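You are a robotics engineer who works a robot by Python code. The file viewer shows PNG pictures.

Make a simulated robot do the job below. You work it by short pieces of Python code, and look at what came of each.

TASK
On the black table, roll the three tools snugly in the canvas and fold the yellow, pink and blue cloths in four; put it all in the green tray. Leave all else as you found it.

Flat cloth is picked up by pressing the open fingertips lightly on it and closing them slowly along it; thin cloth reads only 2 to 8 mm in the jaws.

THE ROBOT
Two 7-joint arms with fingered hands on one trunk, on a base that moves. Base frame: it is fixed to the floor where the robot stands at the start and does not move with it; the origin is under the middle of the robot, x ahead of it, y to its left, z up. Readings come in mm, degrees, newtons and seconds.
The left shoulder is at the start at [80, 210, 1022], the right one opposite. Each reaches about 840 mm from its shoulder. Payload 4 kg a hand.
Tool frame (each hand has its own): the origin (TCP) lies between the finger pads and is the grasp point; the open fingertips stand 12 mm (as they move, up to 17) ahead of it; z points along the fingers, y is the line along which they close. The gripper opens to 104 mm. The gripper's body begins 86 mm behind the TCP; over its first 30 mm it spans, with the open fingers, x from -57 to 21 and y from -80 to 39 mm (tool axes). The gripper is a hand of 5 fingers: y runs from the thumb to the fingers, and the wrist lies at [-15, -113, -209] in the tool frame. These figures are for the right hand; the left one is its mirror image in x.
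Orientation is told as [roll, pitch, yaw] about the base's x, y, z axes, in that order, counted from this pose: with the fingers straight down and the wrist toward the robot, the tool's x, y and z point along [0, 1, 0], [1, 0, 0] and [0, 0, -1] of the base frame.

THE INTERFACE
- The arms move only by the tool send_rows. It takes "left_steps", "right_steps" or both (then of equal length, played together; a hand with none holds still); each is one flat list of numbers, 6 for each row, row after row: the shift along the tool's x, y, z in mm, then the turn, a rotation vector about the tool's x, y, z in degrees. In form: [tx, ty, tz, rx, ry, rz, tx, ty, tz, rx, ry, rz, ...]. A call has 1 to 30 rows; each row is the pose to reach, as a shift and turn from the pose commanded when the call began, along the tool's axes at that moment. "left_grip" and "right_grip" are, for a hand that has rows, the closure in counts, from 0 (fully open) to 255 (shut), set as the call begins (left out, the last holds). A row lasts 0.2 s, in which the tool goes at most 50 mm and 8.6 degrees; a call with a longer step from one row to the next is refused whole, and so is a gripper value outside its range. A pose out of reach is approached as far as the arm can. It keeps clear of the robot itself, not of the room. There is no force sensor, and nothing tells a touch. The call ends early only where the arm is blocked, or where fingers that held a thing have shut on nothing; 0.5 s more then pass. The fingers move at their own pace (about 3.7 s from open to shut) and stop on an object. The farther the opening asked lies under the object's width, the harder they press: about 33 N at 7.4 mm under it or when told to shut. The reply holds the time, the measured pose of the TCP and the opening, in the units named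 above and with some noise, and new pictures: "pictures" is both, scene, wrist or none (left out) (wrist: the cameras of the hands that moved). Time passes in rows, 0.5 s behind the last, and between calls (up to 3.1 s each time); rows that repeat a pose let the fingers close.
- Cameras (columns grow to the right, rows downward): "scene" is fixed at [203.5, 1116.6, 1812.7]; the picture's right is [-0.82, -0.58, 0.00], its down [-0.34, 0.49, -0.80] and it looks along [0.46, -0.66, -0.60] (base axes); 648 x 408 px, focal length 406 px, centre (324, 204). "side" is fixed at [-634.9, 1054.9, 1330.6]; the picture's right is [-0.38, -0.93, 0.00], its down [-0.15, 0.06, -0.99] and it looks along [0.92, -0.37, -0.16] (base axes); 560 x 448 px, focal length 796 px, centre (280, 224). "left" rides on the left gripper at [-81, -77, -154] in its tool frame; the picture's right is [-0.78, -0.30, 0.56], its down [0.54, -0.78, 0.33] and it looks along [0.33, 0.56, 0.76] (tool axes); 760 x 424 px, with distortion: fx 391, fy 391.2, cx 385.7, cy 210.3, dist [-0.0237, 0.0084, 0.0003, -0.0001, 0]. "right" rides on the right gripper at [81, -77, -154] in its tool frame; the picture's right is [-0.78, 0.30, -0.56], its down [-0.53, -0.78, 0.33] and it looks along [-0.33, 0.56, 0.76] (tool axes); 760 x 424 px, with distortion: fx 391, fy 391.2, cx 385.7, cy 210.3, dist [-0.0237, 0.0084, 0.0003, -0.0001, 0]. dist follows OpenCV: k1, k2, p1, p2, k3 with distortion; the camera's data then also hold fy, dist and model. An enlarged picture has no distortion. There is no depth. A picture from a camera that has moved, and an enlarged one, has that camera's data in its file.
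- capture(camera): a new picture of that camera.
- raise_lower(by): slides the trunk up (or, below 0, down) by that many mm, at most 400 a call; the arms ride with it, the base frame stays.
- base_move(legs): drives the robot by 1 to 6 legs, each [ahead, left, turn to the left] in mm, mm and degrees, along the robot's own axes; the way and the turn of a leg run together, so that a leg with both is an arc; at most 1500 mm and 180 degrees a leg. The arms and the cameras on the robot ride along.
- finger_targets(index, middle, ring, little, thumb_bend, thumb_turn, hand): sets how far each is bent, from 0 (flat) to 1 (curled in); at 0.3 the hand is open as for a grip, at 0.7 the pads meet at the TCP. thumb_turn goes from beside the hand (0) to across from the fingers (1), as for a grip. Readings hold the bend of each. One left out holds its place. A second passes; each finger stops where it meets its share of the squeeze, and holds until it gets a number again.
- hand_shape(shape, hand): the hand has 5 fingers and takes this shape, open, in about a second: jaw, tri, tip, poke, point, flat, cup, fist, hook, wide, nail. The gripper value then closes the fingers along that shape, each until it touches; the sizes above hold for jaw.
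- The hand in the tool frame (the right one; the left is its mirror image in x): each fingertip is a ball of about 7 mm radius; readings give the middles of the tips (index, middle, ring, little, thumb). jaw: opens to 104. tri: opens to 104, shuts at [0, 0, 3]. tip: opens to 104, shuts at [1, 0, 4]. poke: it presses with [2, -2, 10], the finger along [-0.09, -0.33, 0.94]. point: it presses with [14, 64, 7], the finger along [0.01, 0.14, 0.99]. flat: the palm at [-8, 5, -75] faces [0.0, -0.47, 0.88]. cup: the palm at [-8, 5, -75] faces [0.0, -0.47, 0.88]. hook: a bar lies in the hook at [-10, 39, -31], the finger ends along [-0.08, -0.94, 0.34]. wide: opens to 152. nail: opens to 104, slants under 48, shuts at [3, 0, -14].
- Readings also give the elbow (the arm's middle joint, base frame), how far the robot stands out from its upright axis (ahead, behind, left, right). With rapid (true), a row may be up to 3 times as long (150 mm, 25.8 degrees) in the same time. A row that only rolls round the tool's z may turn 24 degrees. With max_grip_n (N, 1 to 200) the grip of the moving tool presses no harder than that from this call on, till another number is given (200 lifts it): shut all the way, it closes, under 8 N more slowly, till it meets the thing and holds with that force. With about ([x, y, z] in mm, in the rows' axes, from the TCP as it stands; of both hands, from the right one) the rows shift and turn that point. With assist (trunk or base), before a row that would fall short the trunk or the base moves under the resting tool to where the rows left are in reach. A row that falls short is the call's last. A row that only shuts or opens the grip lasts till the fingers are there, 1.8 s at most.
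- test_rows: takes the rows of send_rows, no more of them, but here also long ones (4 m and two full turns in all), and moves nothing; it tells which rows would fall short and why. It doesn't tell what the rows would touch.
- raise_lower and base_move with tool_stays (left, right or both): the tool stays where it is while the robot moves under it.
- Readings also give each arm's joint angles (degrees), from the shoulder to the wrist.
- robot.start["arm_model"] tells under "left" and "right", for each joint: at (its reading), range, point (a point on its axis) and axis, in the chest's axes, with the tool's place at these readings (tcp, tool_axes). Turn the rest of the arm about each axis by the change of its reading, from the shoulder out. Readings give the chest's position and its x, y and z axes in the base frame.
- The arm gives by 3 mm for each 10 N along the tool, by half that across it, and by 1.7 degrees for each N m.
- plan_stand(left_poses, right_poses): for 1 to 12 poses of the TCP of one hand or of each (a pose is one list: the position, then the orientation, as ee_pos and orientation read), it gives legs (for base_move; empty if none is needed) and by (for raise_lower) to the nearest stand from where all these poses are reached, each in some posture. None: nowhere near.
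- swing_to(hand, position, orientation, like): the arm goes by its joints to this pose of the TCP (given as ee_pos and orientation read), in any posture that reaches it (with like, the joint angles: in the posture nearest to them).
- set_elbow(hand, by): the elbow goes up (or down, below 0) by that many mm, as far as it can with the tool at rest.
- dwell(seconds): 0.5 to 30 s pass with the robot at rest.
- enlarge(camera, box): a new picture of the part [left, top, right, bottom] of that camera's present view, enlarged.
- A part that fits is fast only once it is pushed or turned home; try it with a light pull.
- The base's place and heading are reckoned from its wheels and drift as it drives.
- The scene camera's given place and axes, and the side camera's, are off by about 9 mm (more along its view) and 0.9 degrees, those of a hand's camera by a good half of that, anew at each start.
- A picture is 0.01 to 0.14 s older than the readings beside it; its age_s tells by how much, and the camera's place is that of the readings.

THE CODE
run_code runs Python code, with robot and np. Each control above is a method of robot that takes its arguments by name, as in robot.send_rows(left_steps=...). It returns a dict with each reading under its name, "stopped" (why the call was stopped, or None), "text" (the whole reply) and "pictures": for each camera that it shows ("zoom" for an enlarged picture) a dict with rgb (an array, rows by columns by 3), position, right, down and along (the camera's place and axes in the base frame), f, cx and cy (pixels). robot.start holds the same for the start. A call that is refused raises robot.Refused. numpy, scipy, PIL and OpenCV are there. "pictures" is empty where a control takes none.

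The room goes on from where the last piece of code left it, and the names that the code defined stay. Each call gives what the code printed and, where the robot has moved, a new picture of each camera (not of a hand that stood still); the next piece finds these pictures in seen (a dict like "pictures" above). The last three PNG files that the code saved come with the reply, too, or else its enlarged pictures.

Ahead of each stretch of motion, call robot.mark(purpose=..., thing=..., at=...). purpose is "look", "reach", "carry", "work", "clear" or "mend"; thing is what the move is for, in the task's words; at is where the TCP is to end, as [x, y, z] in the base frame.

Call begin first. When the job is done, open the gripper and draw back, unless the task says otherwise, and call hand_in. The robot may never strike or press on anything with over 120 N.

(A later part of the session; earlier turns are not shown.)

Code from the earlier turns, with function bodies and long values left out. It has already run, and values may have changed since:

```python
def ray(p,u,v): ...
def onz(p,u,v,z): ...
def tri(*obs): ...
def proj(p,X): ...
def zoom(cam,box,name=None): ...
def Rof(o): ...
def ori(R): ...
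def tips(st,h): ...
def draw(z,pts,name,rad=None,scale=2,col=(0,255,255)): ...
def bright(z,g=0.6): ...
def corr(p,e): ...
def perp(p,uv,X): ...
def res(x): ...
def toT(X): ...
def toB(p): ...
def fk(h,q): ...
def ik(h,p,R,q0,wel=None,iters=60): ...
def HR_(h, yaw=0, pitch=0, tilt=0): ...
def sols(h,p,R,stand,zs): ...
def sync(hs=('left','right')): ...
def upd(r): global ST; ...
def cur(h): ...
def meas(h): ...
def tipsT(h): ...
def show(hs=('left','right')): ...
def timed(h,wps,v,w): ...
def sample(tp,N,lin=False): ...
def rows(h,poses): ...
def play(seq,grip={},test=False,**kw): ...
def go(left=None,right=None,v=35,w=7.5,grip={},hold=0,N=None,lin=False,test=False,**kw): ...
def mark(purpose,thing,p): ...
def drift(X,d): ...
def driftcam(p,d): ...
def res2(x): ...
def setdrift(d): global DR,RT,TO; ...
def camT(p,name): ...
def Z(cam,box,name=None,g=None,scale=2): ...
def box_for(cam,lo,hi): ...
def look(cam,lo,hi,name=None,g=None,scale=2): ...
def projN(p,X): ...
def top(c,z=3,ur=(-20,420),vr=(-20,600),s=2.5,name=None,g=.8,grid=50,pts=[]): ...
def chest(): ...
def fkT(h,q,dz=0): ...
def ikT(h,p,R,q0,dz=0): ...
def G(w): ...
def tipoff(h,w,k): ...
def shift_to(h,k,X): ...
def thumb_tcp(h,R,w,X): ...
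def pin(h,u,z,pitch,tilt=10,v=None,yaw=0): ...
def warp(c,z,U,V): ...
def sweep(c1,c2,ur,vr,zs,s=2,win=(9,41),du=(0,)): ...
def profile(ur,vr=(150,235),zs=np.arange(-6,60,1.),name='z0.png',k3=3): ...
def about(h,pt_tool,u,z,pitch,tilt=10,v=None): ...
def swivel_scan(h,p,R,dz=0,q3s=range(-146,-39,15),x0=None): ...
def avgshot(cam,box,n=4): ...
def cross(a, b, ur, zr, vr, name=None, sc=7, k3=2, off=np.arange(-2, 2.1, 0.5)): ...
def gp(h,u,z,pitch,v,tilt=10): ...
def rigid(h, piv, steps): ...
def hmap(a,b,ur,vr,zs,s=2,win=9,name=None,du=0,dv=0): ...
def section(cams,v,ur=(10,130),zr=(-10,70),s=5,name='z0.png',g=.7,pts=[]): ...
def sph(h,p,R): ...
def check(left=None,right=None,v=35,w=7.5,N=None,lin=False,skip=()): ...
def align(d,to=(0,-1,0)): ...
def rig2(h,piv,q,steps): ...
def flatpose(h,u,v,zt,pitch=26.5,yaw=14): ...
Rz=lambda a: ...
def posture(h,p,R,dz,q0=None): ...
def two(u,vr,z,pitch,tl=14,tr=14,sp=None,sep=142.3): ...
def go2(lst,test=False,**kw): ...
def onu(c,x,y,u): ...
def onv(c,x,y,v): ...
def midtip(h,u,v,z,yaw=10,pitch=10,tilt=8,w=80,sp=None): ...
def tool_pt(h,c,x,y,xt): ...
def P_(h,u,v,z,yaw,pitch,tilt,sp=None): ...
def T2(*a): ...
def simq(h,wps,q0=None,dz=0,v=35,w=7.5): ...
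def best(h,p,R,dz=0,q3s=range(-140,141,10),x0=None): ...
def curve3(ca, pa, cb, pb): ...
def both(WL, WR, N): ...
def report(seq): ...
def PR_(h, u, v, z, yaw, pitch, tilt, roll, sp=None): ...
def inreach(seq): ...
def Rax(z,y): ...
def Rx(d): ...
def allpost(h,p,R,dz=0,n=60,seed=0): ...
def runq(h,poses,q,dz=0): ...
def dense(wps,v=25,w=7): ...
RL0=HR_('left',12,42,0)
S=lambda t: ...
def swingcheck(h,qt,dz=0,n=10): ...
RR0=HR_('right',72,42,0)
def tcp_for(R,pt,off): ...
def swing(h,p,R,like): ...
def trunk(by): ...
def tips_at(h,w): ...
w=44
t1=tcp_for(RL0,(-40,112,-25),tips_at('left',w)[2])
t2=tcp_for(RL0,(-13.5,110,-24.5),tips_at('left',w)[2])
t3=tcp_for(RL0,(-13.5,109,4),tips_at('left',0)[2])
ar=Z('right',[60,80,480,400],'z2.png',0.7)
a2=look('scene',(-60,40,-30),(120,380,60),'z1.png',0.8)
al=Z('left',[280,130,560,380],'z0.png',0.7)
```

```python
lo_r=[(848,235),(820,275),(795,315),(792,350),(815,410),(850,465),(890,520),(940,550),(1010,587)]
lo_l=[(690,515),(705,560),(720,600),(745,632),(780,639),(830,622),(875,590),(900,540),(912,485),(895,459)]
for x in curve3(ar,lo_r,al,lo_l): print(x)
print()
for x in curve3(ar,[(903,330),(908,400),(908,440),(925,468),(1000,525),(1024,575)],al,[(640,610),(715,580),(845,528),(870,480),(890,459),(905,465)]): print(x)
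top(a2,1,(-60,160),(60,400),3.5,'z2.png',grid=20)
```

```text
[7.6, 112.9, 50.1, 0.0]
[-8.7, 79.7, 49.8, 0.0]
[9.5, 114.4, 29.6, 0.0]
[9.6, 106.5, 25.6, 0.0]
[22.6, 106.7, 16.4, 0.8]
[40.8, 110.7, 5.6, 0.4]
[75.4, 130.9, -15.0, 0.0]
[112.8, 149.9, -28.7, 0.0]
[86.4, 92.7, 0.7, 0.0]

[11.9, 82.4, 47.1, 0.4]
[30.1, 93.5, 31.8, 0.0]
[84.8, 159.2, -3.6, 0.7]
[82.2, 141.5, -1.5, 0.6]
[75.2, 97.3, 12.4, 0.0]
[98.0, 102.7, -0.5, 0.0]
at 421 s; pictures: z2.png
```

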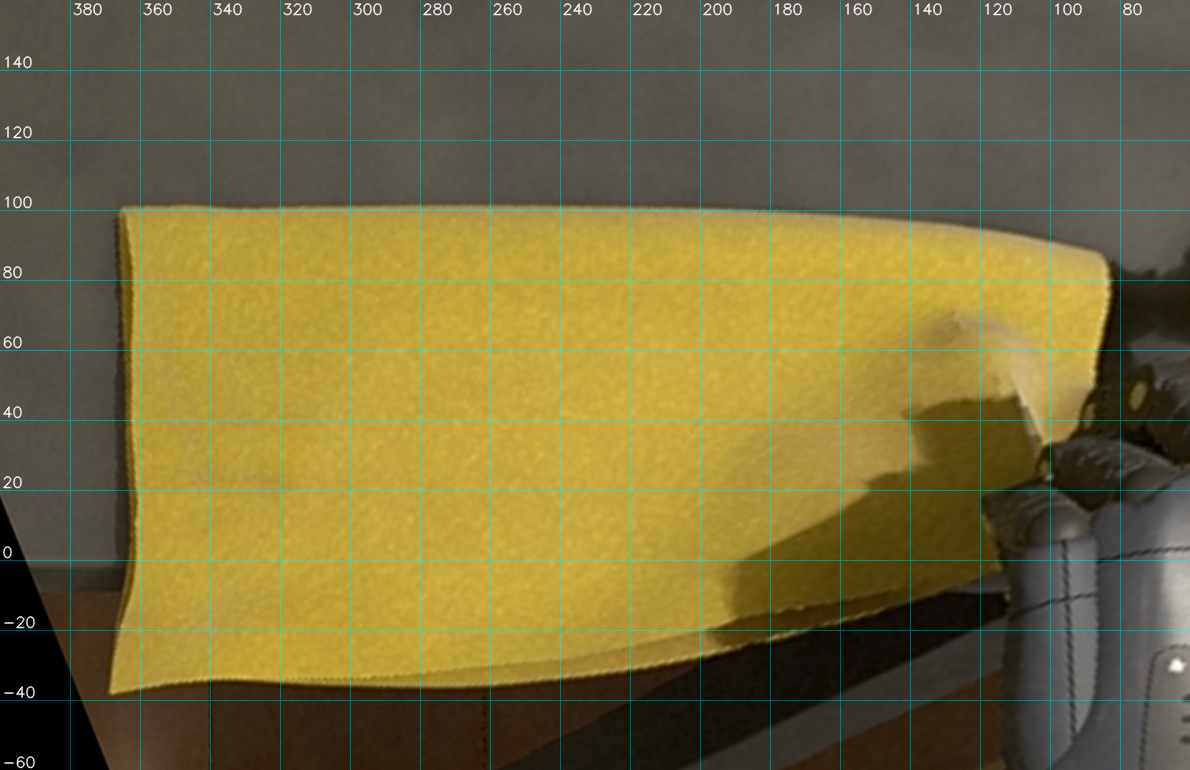

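```python
w=46
tR=tcp_for(RR0,(52,55,9),tips_at('right',w)[2]);print(tR)
go(left=[((4,121,86),S(.22))],right=[(tR,RR0)],N=4,grip={'right':G(w)})
show()
ar=Z('right',[60,80,480,400],'z2.png',0.7)
a2=look('scene',(-60,40,-30),(120,380,60),'z1.png',0.8)
al=Z('left',[280,130,600,424],'z0.png',0.7)
```

```text
[58.5 75.  32. ]
left t 421.9 pos [  4.1 120.7  85.5] err [ 0.1 -0.3 -0.5] rot err [ 0.2  0.  -0.1] open 0.0 elbow [-284.  435.  223.] q [ -9.  -2. -69.  74.  94.  76. -57.]
right t 421.9 pos [58.9 74.8 32.4] err [ 0.4 -0.2  0.4] rot err [ 0.3 -0.2  0.2] open 46.4 elbow [-246.  -17.  222.] q [  30.    8.   -3.   57. -103.   93.   63.]
at 422 s; pictures: scene, right, left, side, z2.png, z1.png, z0.png
```

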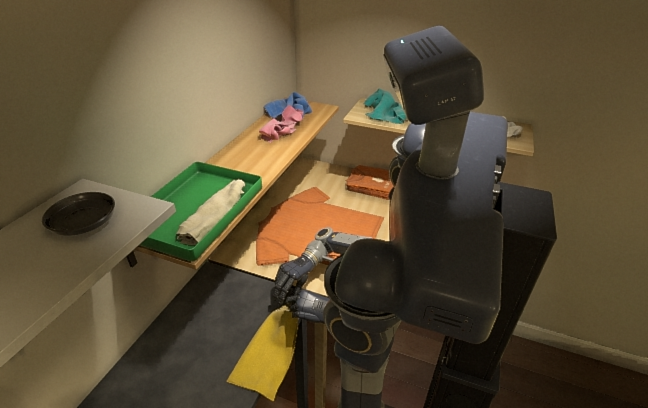

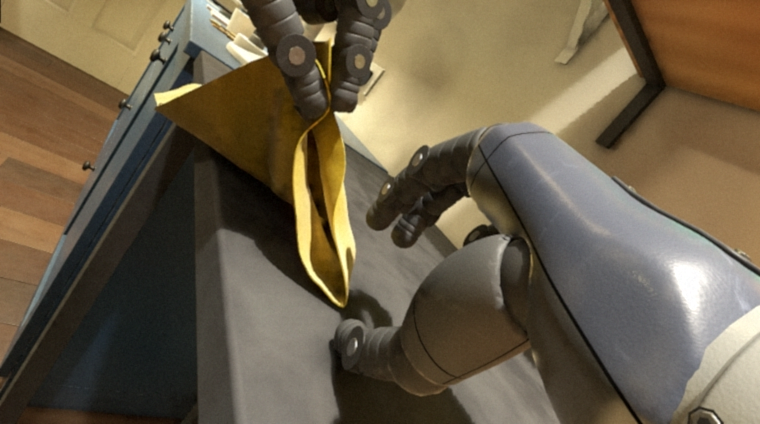

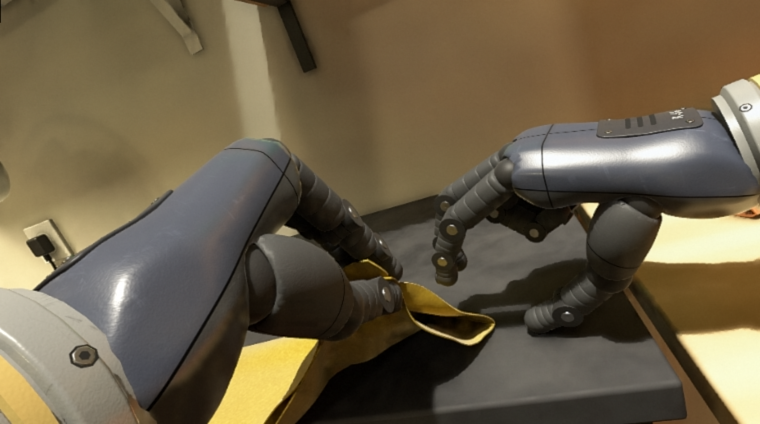

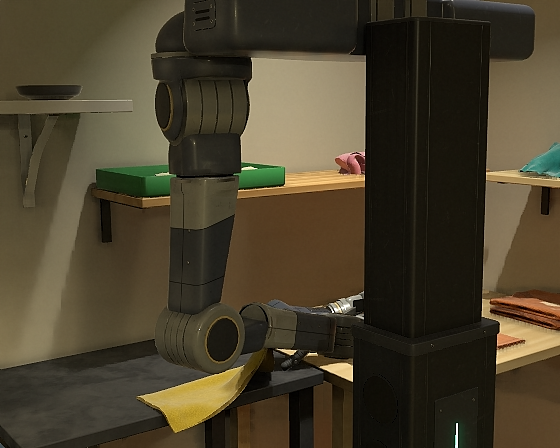

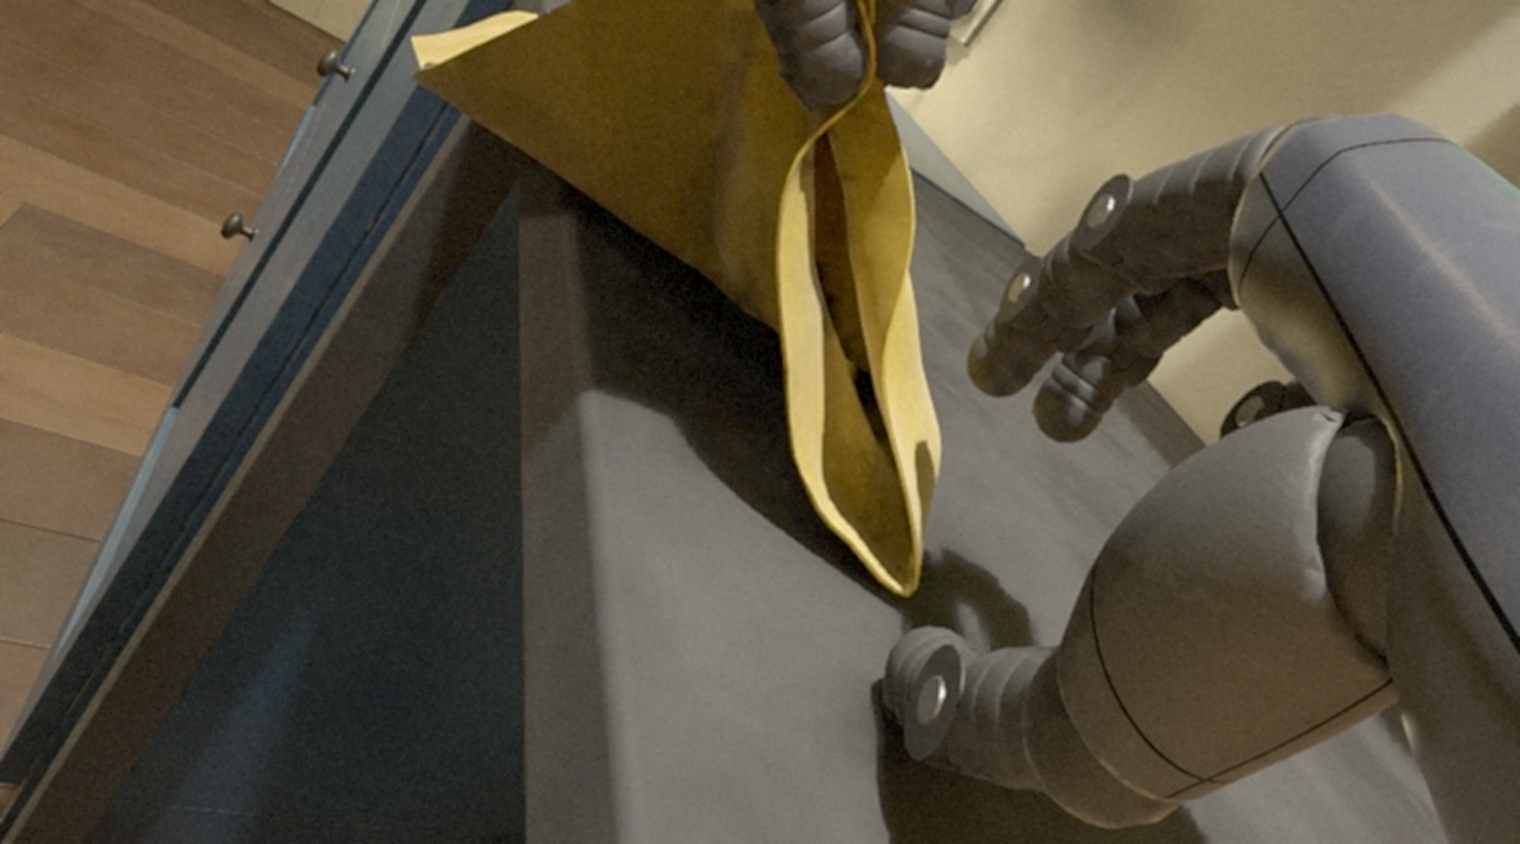

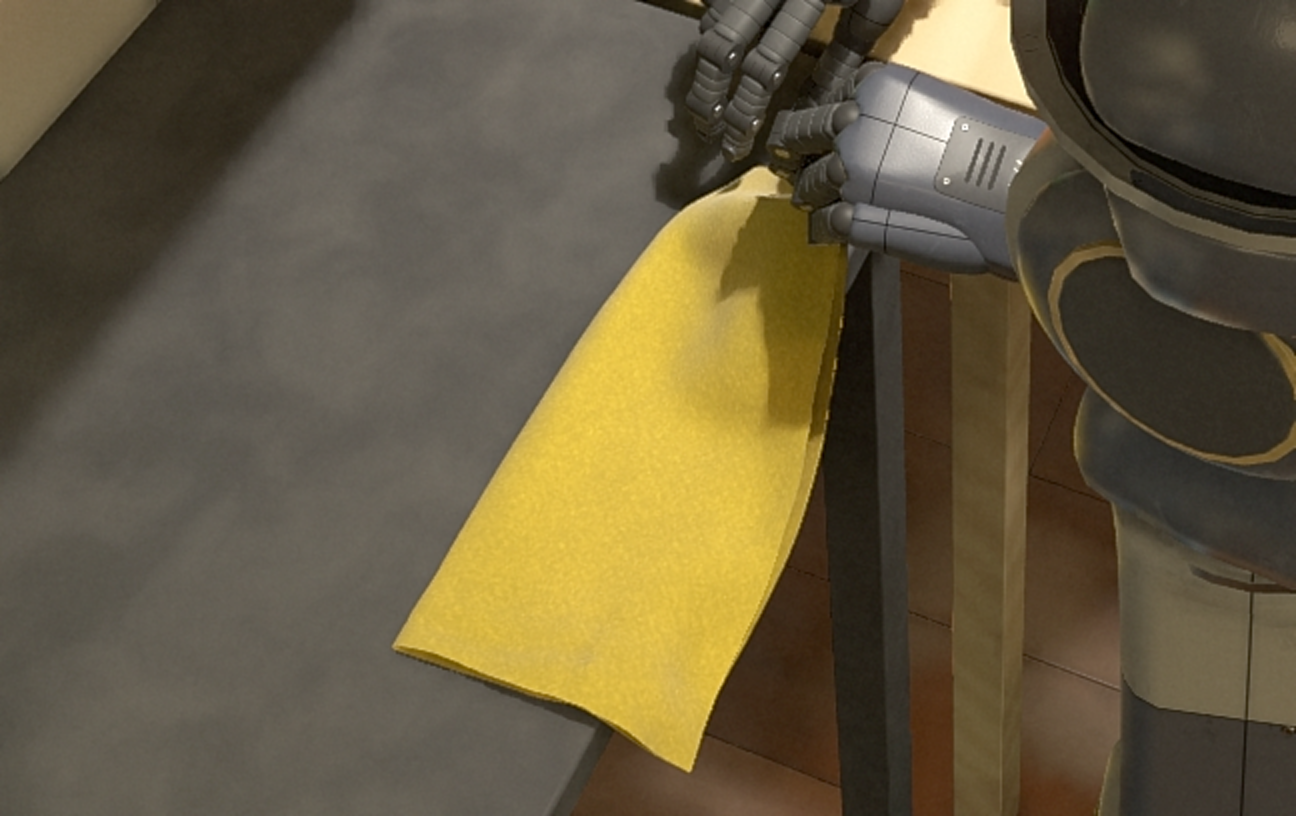

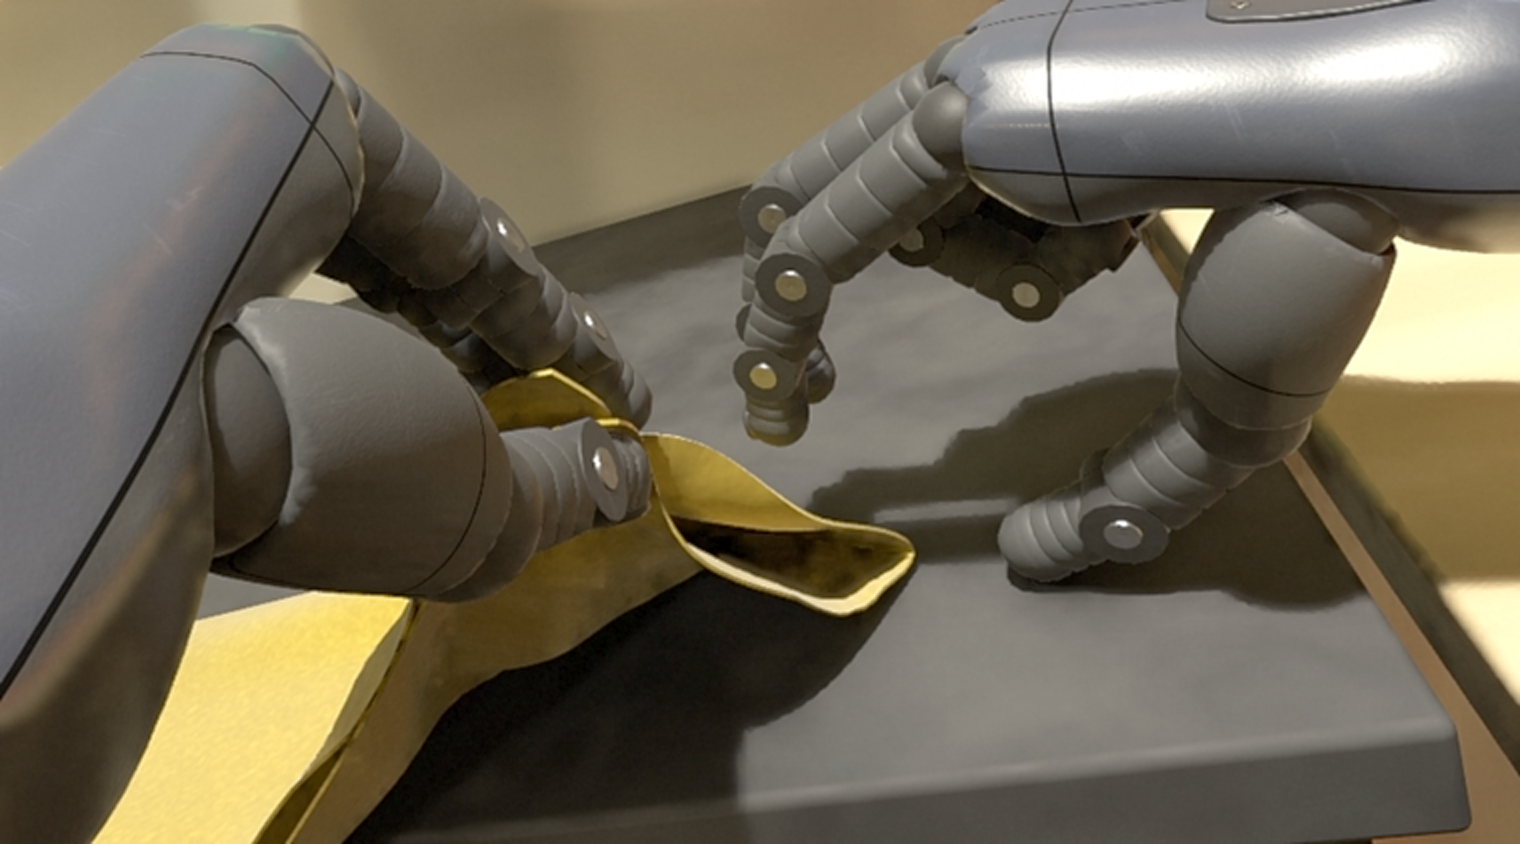

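```python
print('F',T2((ar,907,596),(al,914,555)), 'knee',T2((ar,822,512),(al,845,613)), T2((ar,795,460),(al,800,603)))
print('up',T2((ar,885,385),(al,815,517)),T2((ar,913,200),(al,690,440)),T2((ar,920,520),(al,880,528)))
print('thumb',T2((ar,925,670),(al,1030,540)),tipsT('right').round(1))
print([onz(a2,x/2,y/2,2).round(0) for x,y in [(394,648),(500,462),(600,310),(660,232),(690,205),(590,708)]])
top(a2,1,(-60,160),(60,400),3.5,'z2.png',grid=20)
a3=look('side',(-60,60,-40),(120,380,100),'z1.png',0.8)
```

```text
F (array([62.6, 84.3,  4.3]), [0.8, 0.8]) knee (array([ 45. , 100.3,   5.6]), [0.4, 0.4]) (array([ 38.8, 107.9,  12. ]), [2.8, 2.8])
up (array([36.8, 97.6, 36.8]), [0.6, 0.6]) (array([ 27.1, 114. ,  66. ]), [0.5, 0.5]) (array([56.3, 88.8, 18. ]), [0.3, 0.3])
thumb (array([53.3, 58.1,  9.2]), [1.5, 1.5]) [[ 57.6 101.7  50. ]
 [ 73.5  96.1  49.8]
 [ 69.   27.1  68.8]
 [ 79.2  17.6  72.9]
 [ 52.8  54.9   9.5]]
[array([ 91., 356.,   2.]), array([ 95., 264.,   2.]), array([ 93., 178.,   2.]), array([ 88., 129.,   2.]), array([ 82., 109.,   2.]), array([  4., 348.,   2.])]
at 422 s; pictures: z2.png, z1.png
```

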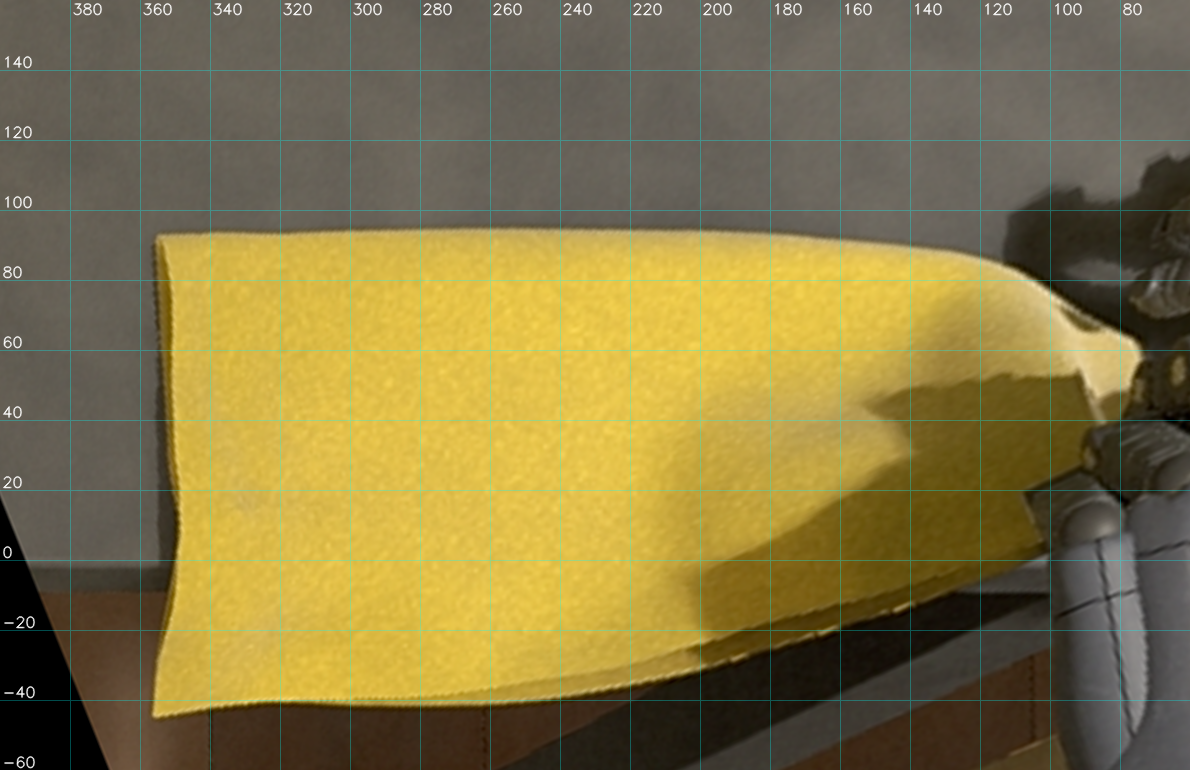

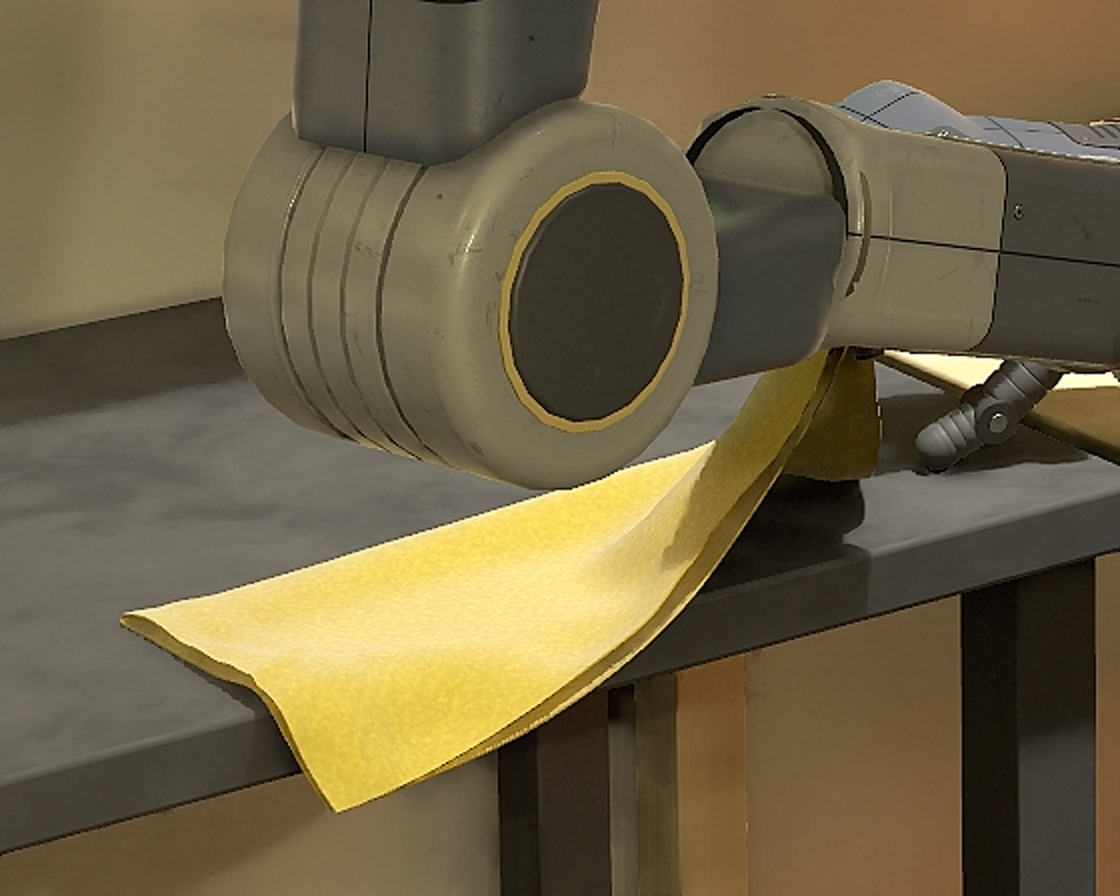

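```python
RR1=HR_('right',38,40,22);w=46;T=tips_at('right',w)
pts=[(27,72,9),(26,112,8.5),(58,116,8)]
WR=[(tcp_for(RR1,p,T[2]),RR1,sp) for p,sp in zip(pts,(12,12,8))]
for x in WR: print(x[0].round(0),(x[0]+T@RR1.T).round(0).tolist())
tp=timed('right',WR,35,7.5);N=int(np.ceil(tp[0][-1]));seq={'right':sample(tp,N),'left':[cur('left')]*N};report(seq)
print(inreach({'right':seq['right']}))
print([ (p+T@R.T).round(0)[0].tolist() for p,R in seq['right']])
simq('right',WR)
cl=camT(robot.capture(camera='left')['pictures']['left'],'left');cs=camT(robot.capture(camera='scene')['pictures']['scene'],'scene')
c3=look('side',(-250,-120,-40),(60,40,60),'z1.png',0.8)
c2=look('scene',(-50,-100,-30),(400,40,60),'z0.png',0.8)
```

```text
[45. 85. 31.] [[57.0, 107.0, 50.0], [71.0, 96.0, 45.0], [27.0, 72.0, 9.0]]
[ 44. 125.  31.] [[56.0, 147.0, 50.0], [70.0, 136.0, 44.0], [26.0, 112.0, 8.0]]
[ 76. 129.  30.] [[88.0, 151.0, 49.0], [102.0, 140.0, 44.0], [58.0, 116.0, 8.0]]
rows 11 span 68 91 {'hands': (19, 6, (12, 7)), 'rtable': (31, 10, 10)}
True
[[56.0, 102.0, 50.0], [55.0, 103.0, 50.0], [56.0, 105.0, 50.0], [57.0, 111.0, 50.0], [57.0, 125.0, 50.0], [56.0, 140.0, 50.0], [56.0, 147.0, 50.0], [59.0, 148.0, 49.0], [66.0, 150.0, 49.0], [76.0, 150.0, 49.0], [88.0, 151.0, 49.0]]
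1 [48. 79. 31.] [  31.    0.   -1.   63. -100.   87.   73.] margin 28 err 0.0 elbow [-280.    1.  222.]
3 [45. 89. 31.] [ 31.  -6.  -2.  68. -97.  79.  80.] margin 35 err 0.0 elbow [-305.   16.  225.]
5 [ 44. 118.  31.] [ 29.  -8.  -6.  69. -94.  74.  80.] margin 40 err 0.0 elbow [-317.   18.  227.]
7 [ 47. 126.  30.] [ 28.  -8.  -8.  69. -94.  72.  80.] margin 42 err 0.0 elbow [-318.   17.  227.]
9 [ 64. 128.  30.] [ 27.  -5.  -9.  67. -93.  70.  81.] margin 44 err 0.0 elbow [-305.    9.  224.]
10 [ 76. 129.  30.] [ 27.  -3. -10.  65. -92.  69.  81.] margin 45 err 0.0 elbow [-295.    4.  223.]
at 422 s; pictures: scene, side, z1.png, z0.png
```

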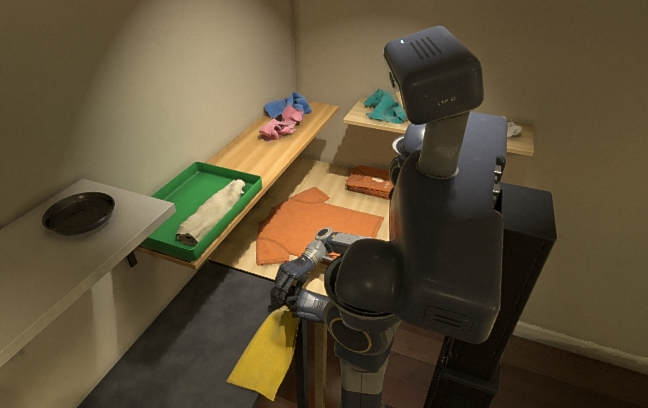

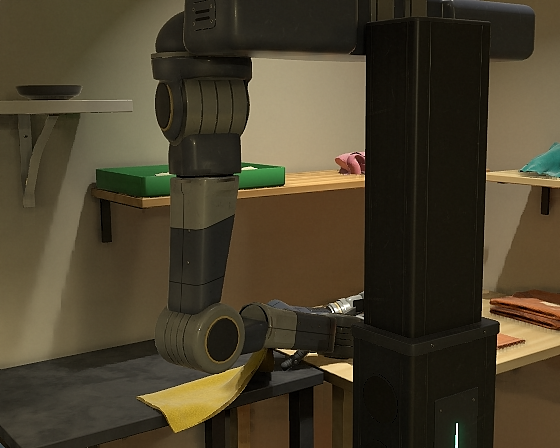

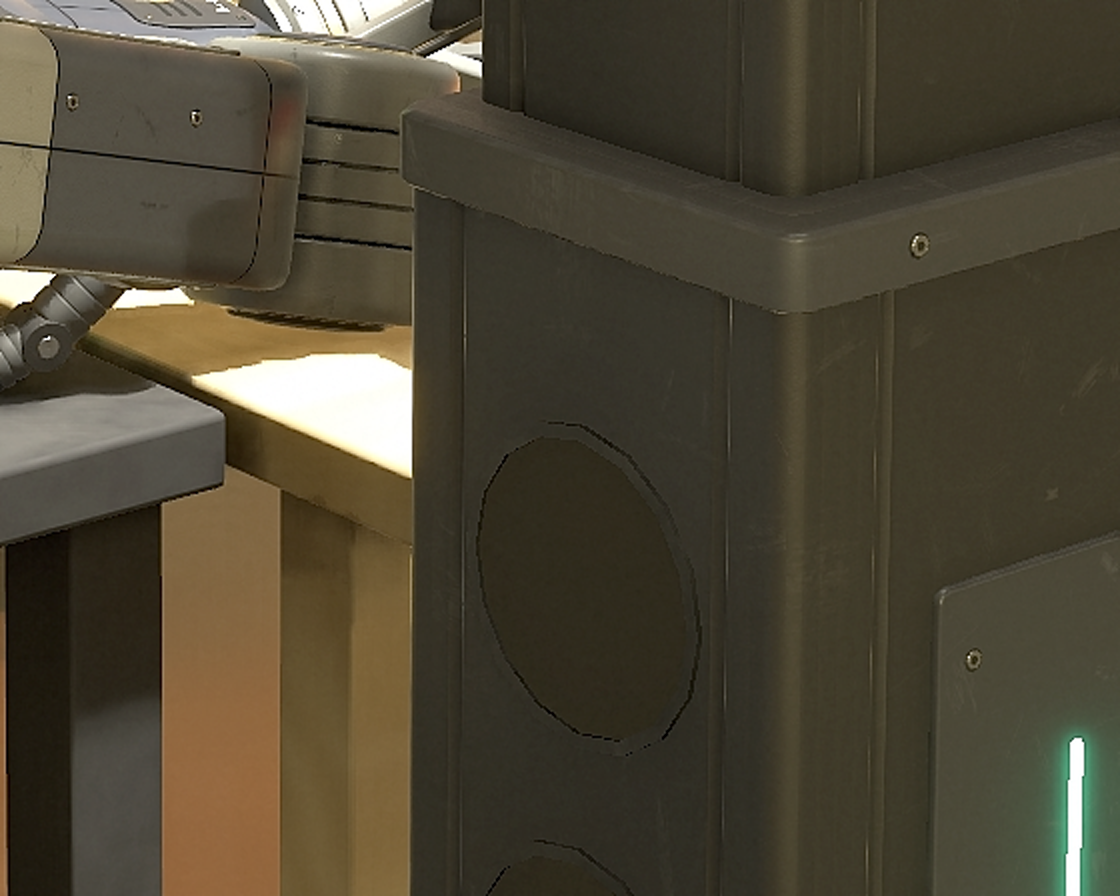

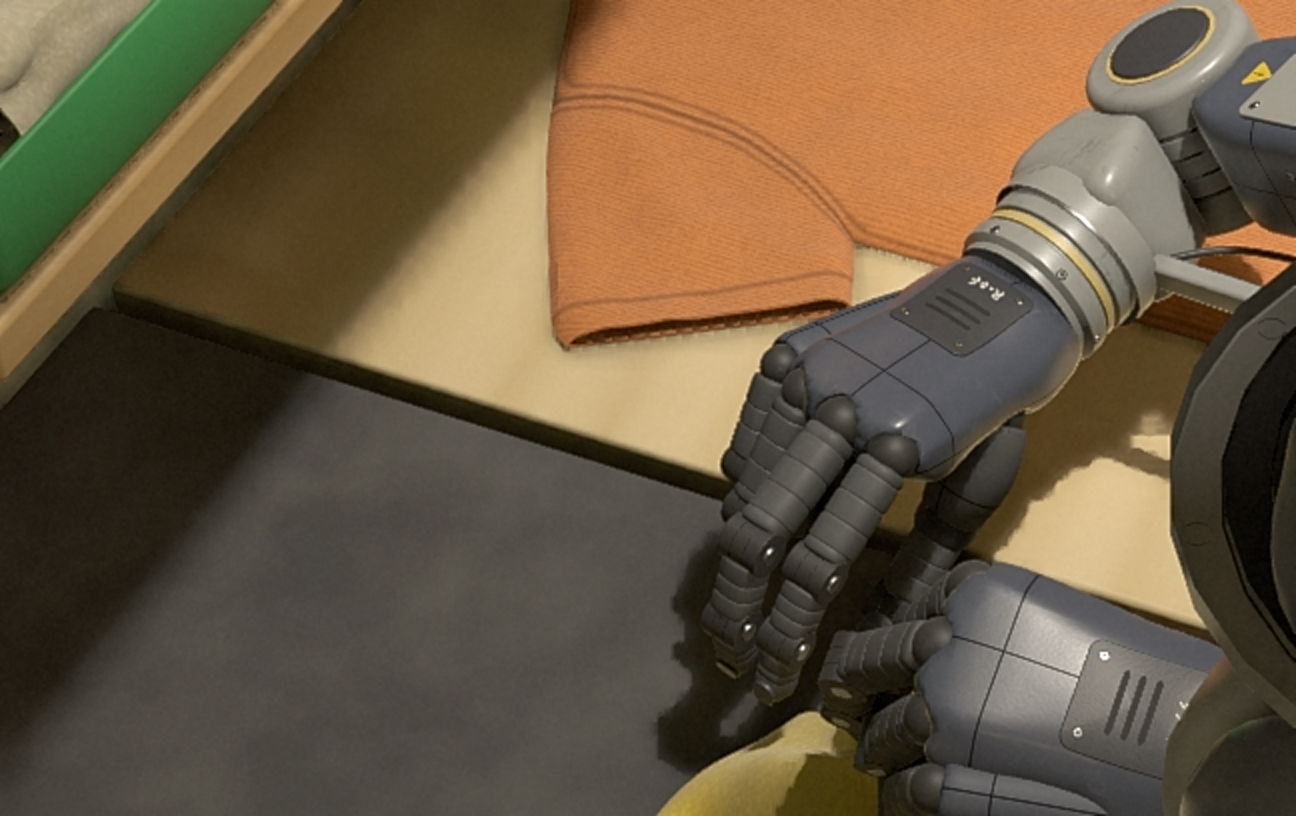

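```python
pts=[(30,72,9),(29,110,8.5),(62,115,8)]
WR=[(tcp_for(RR1,p,T[2]),RR1,sp) for p,sp in zip(pts,(12,12,8))]
mark('reach','far right corner of the yellow cloth',WR[-1][0])
go(right=WR);show()
ar=Z('right',[150,100,510,400],'z2.png',0.7)
a2=look('scene',(-60,40,-30),(120,380,60),'z1.png',0.8)
al=Z('left',[280,130,600,424],'z0.png',0.7)
```

```text
left t 424.5 pos [  3.7 121.1  85.9] err [-0.3  0.1 -0.1] rot err [ 0.2  0.  -0.1] open 0.0 elbow [-285.  435.  223.] q [ -9.  -3. -69.  74.  94.  76. -57.]
right t 424.5 pos [ 79.6 128.4  30.8] err [-0.4  0.7  0.7] rot err [0.1 0.3 0.2] open 46.4 elbow [-292.    4.  223.] q [ 25.  -2.  -8.  65. -92.  69.  82.]
at 424 s; pictures: scene, right, side, z2.png, z1.png, z0.png
```

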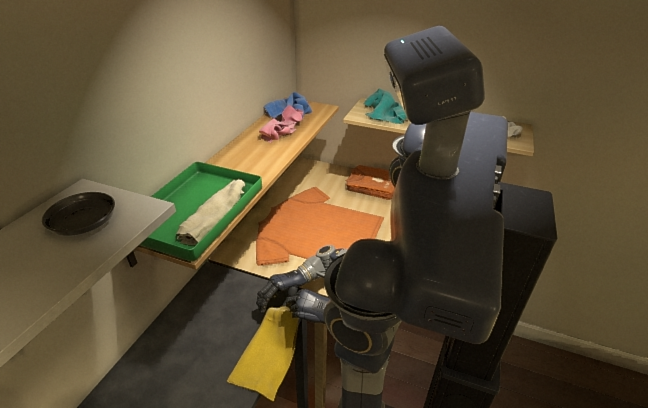

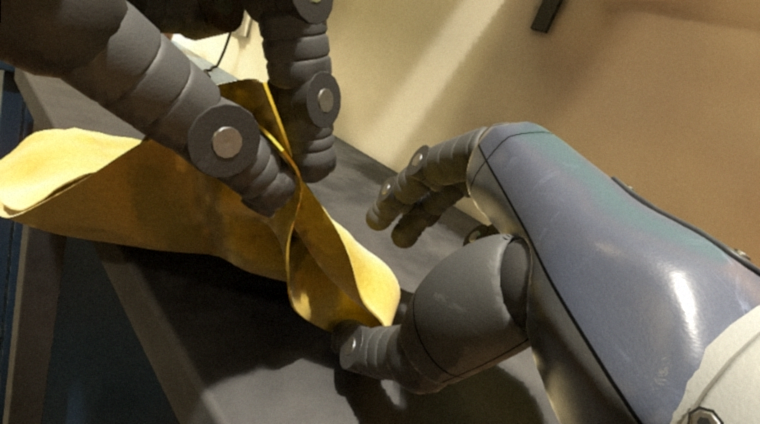

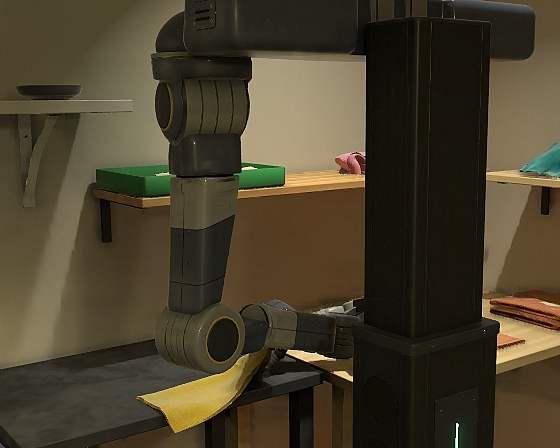

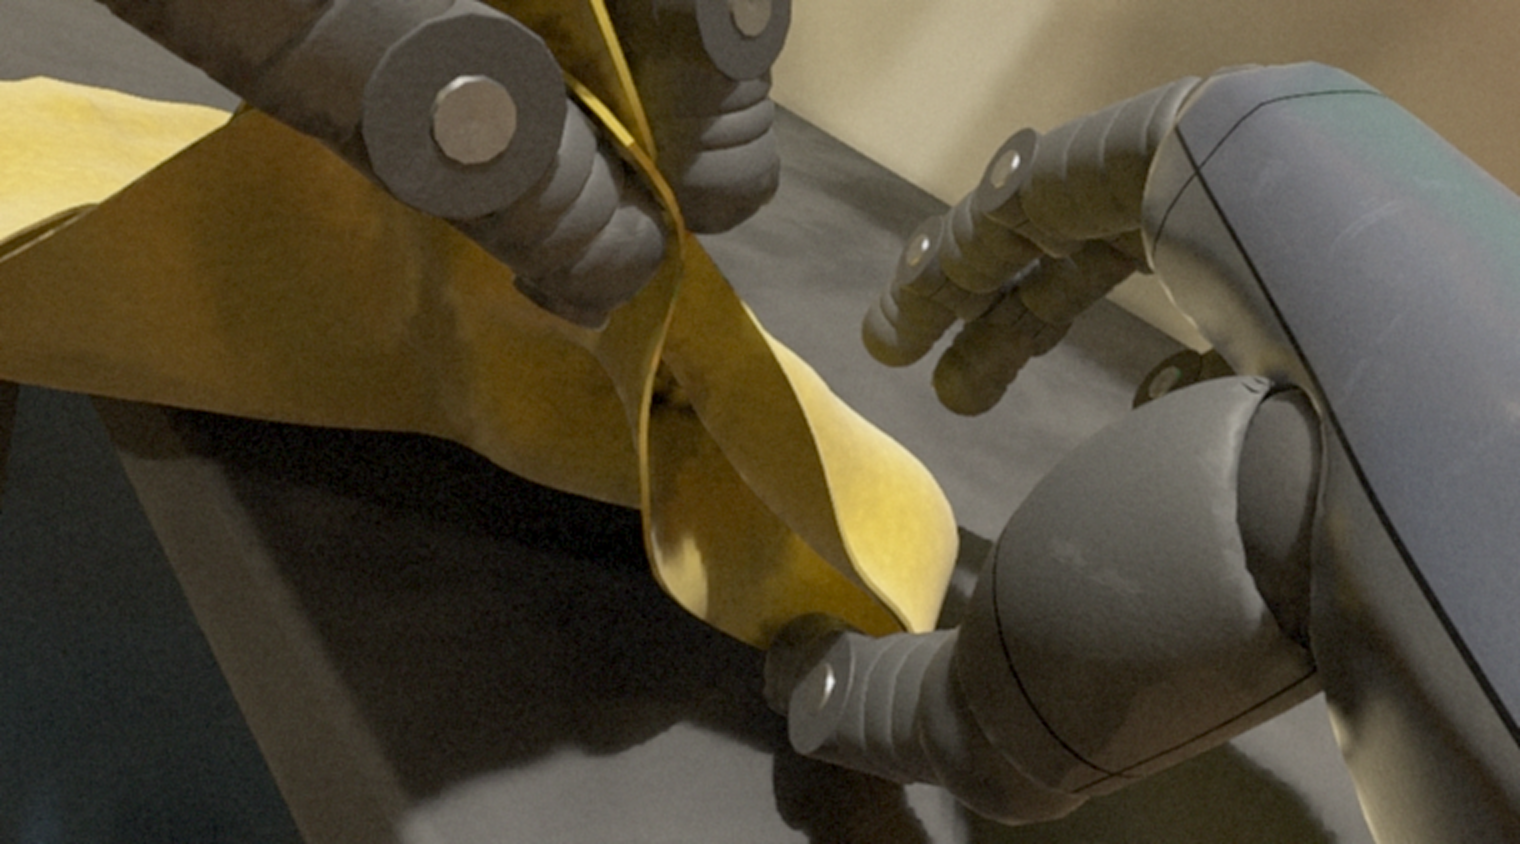

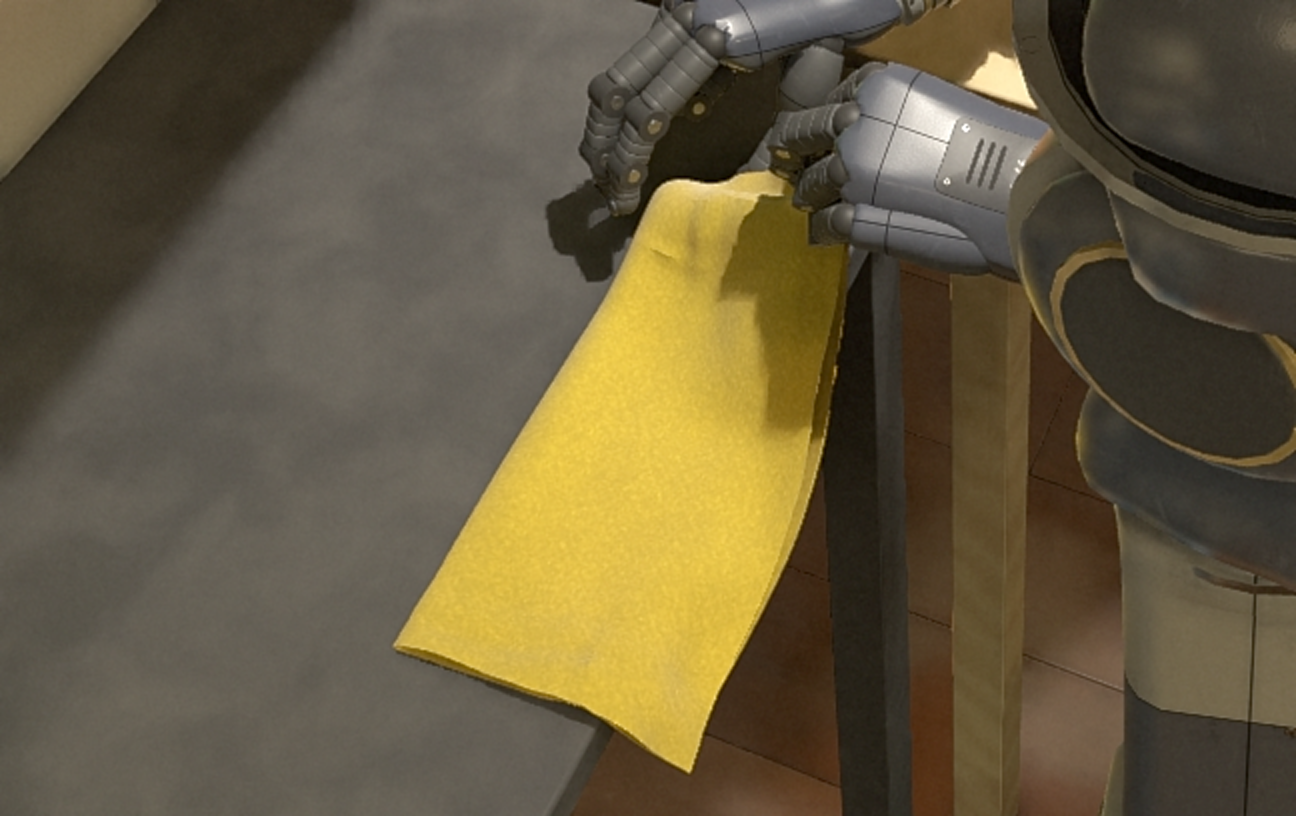

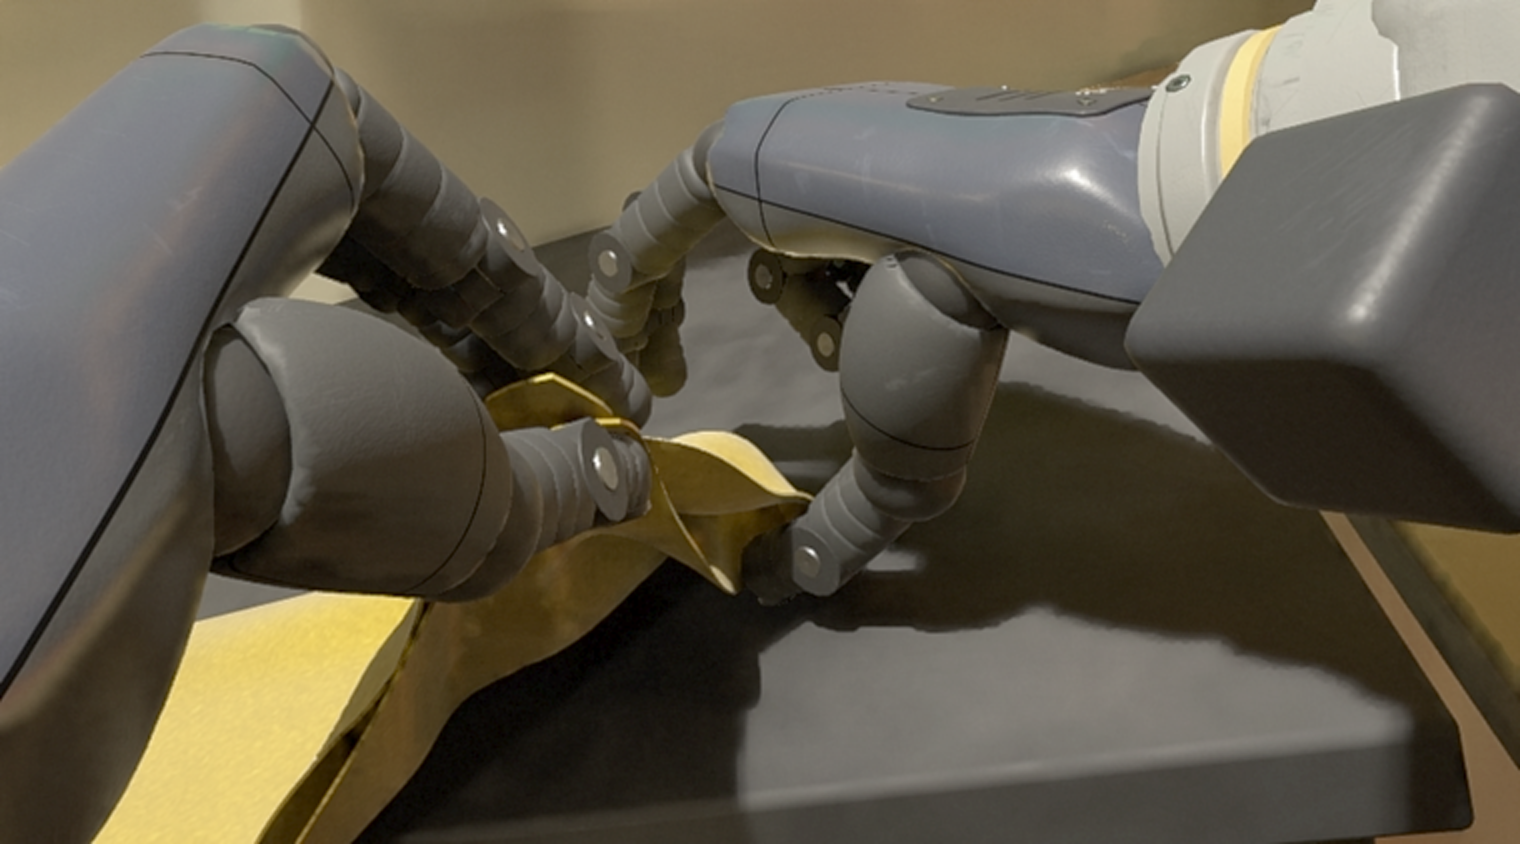

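```python
up_r=[(750,310),(800,400),(830,490),(850,560),(880,600),(908,628)]
up_l=[(645,437),(675,441),(705,453),(735,470),(765,486),(790,494),(812,500)]
up_s=[(785,177),(760,172),(738,176),(722,183),(700,182),(672,180),(658,190)]
for x in curve3(ar,up_r,al,up_l): print(x)
print()
for x in curve3(a2,up_s,al,up_l): print(x)
print()
for x in curve3(ar,[(655,360),(642,470),(655,575),(700,617),(765,648)],al,[(648,445),(665,490),(700,550),(733,592),(742,560),(765,530)]): print(x)
print(tipsT('right').round(1))
ar2=Z('right',[290,250,430,370],'z2.png',0.5)
al2=Z('left',[400,260,520,360],'z0.png',0.5)
a3=look('side',(20,60,-10),(110,160,60),'z1.png',0.5)
```

```text
[18.1, 114.4, 72.1, 0.0]
[28.3, 112.0, 61.6, 0.0]
[34.4, 107.6, 51.1, 0.0]
[34.2, 100.7, 45.8, 0.0]
[42.2, 99.6, 38.8, 0.0]
[54.8, 101.5, 29.8, 0.2]

[22.4, 123.0, 69.8, 2.4]
[34.2, 123.6, 64.8, 0.0]
[45.6, 123.9, 57.0, 0.0]
[51.5, 128.8, 54.9, 0.0]
[76.4, 106.3, 16.9, 0.8]
[90.2, 108.1, 10.4, 3.2]
[97.4, 110.5, 4.4, 1.9]

[9.0, 115.9, 65.3, 0.0]
[11.3, 114.9, 52.0, 0.0]
[17.9, 114.2, 37.1, 0.0]
[34.0, 119.6, 23.8, 0.9]
[63.4, 129.9, 1.9, 0.8]
[[ 91.8 150.8  50.3]
 [104.3 140.8  45.1]
 [ 81.   74.3  58.8]
 [ 87.9  61.6  59. ]
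 [ 60.5 116.    9.5]]
at 424 s; pictures: z2.png, z0.png, z1.png
```

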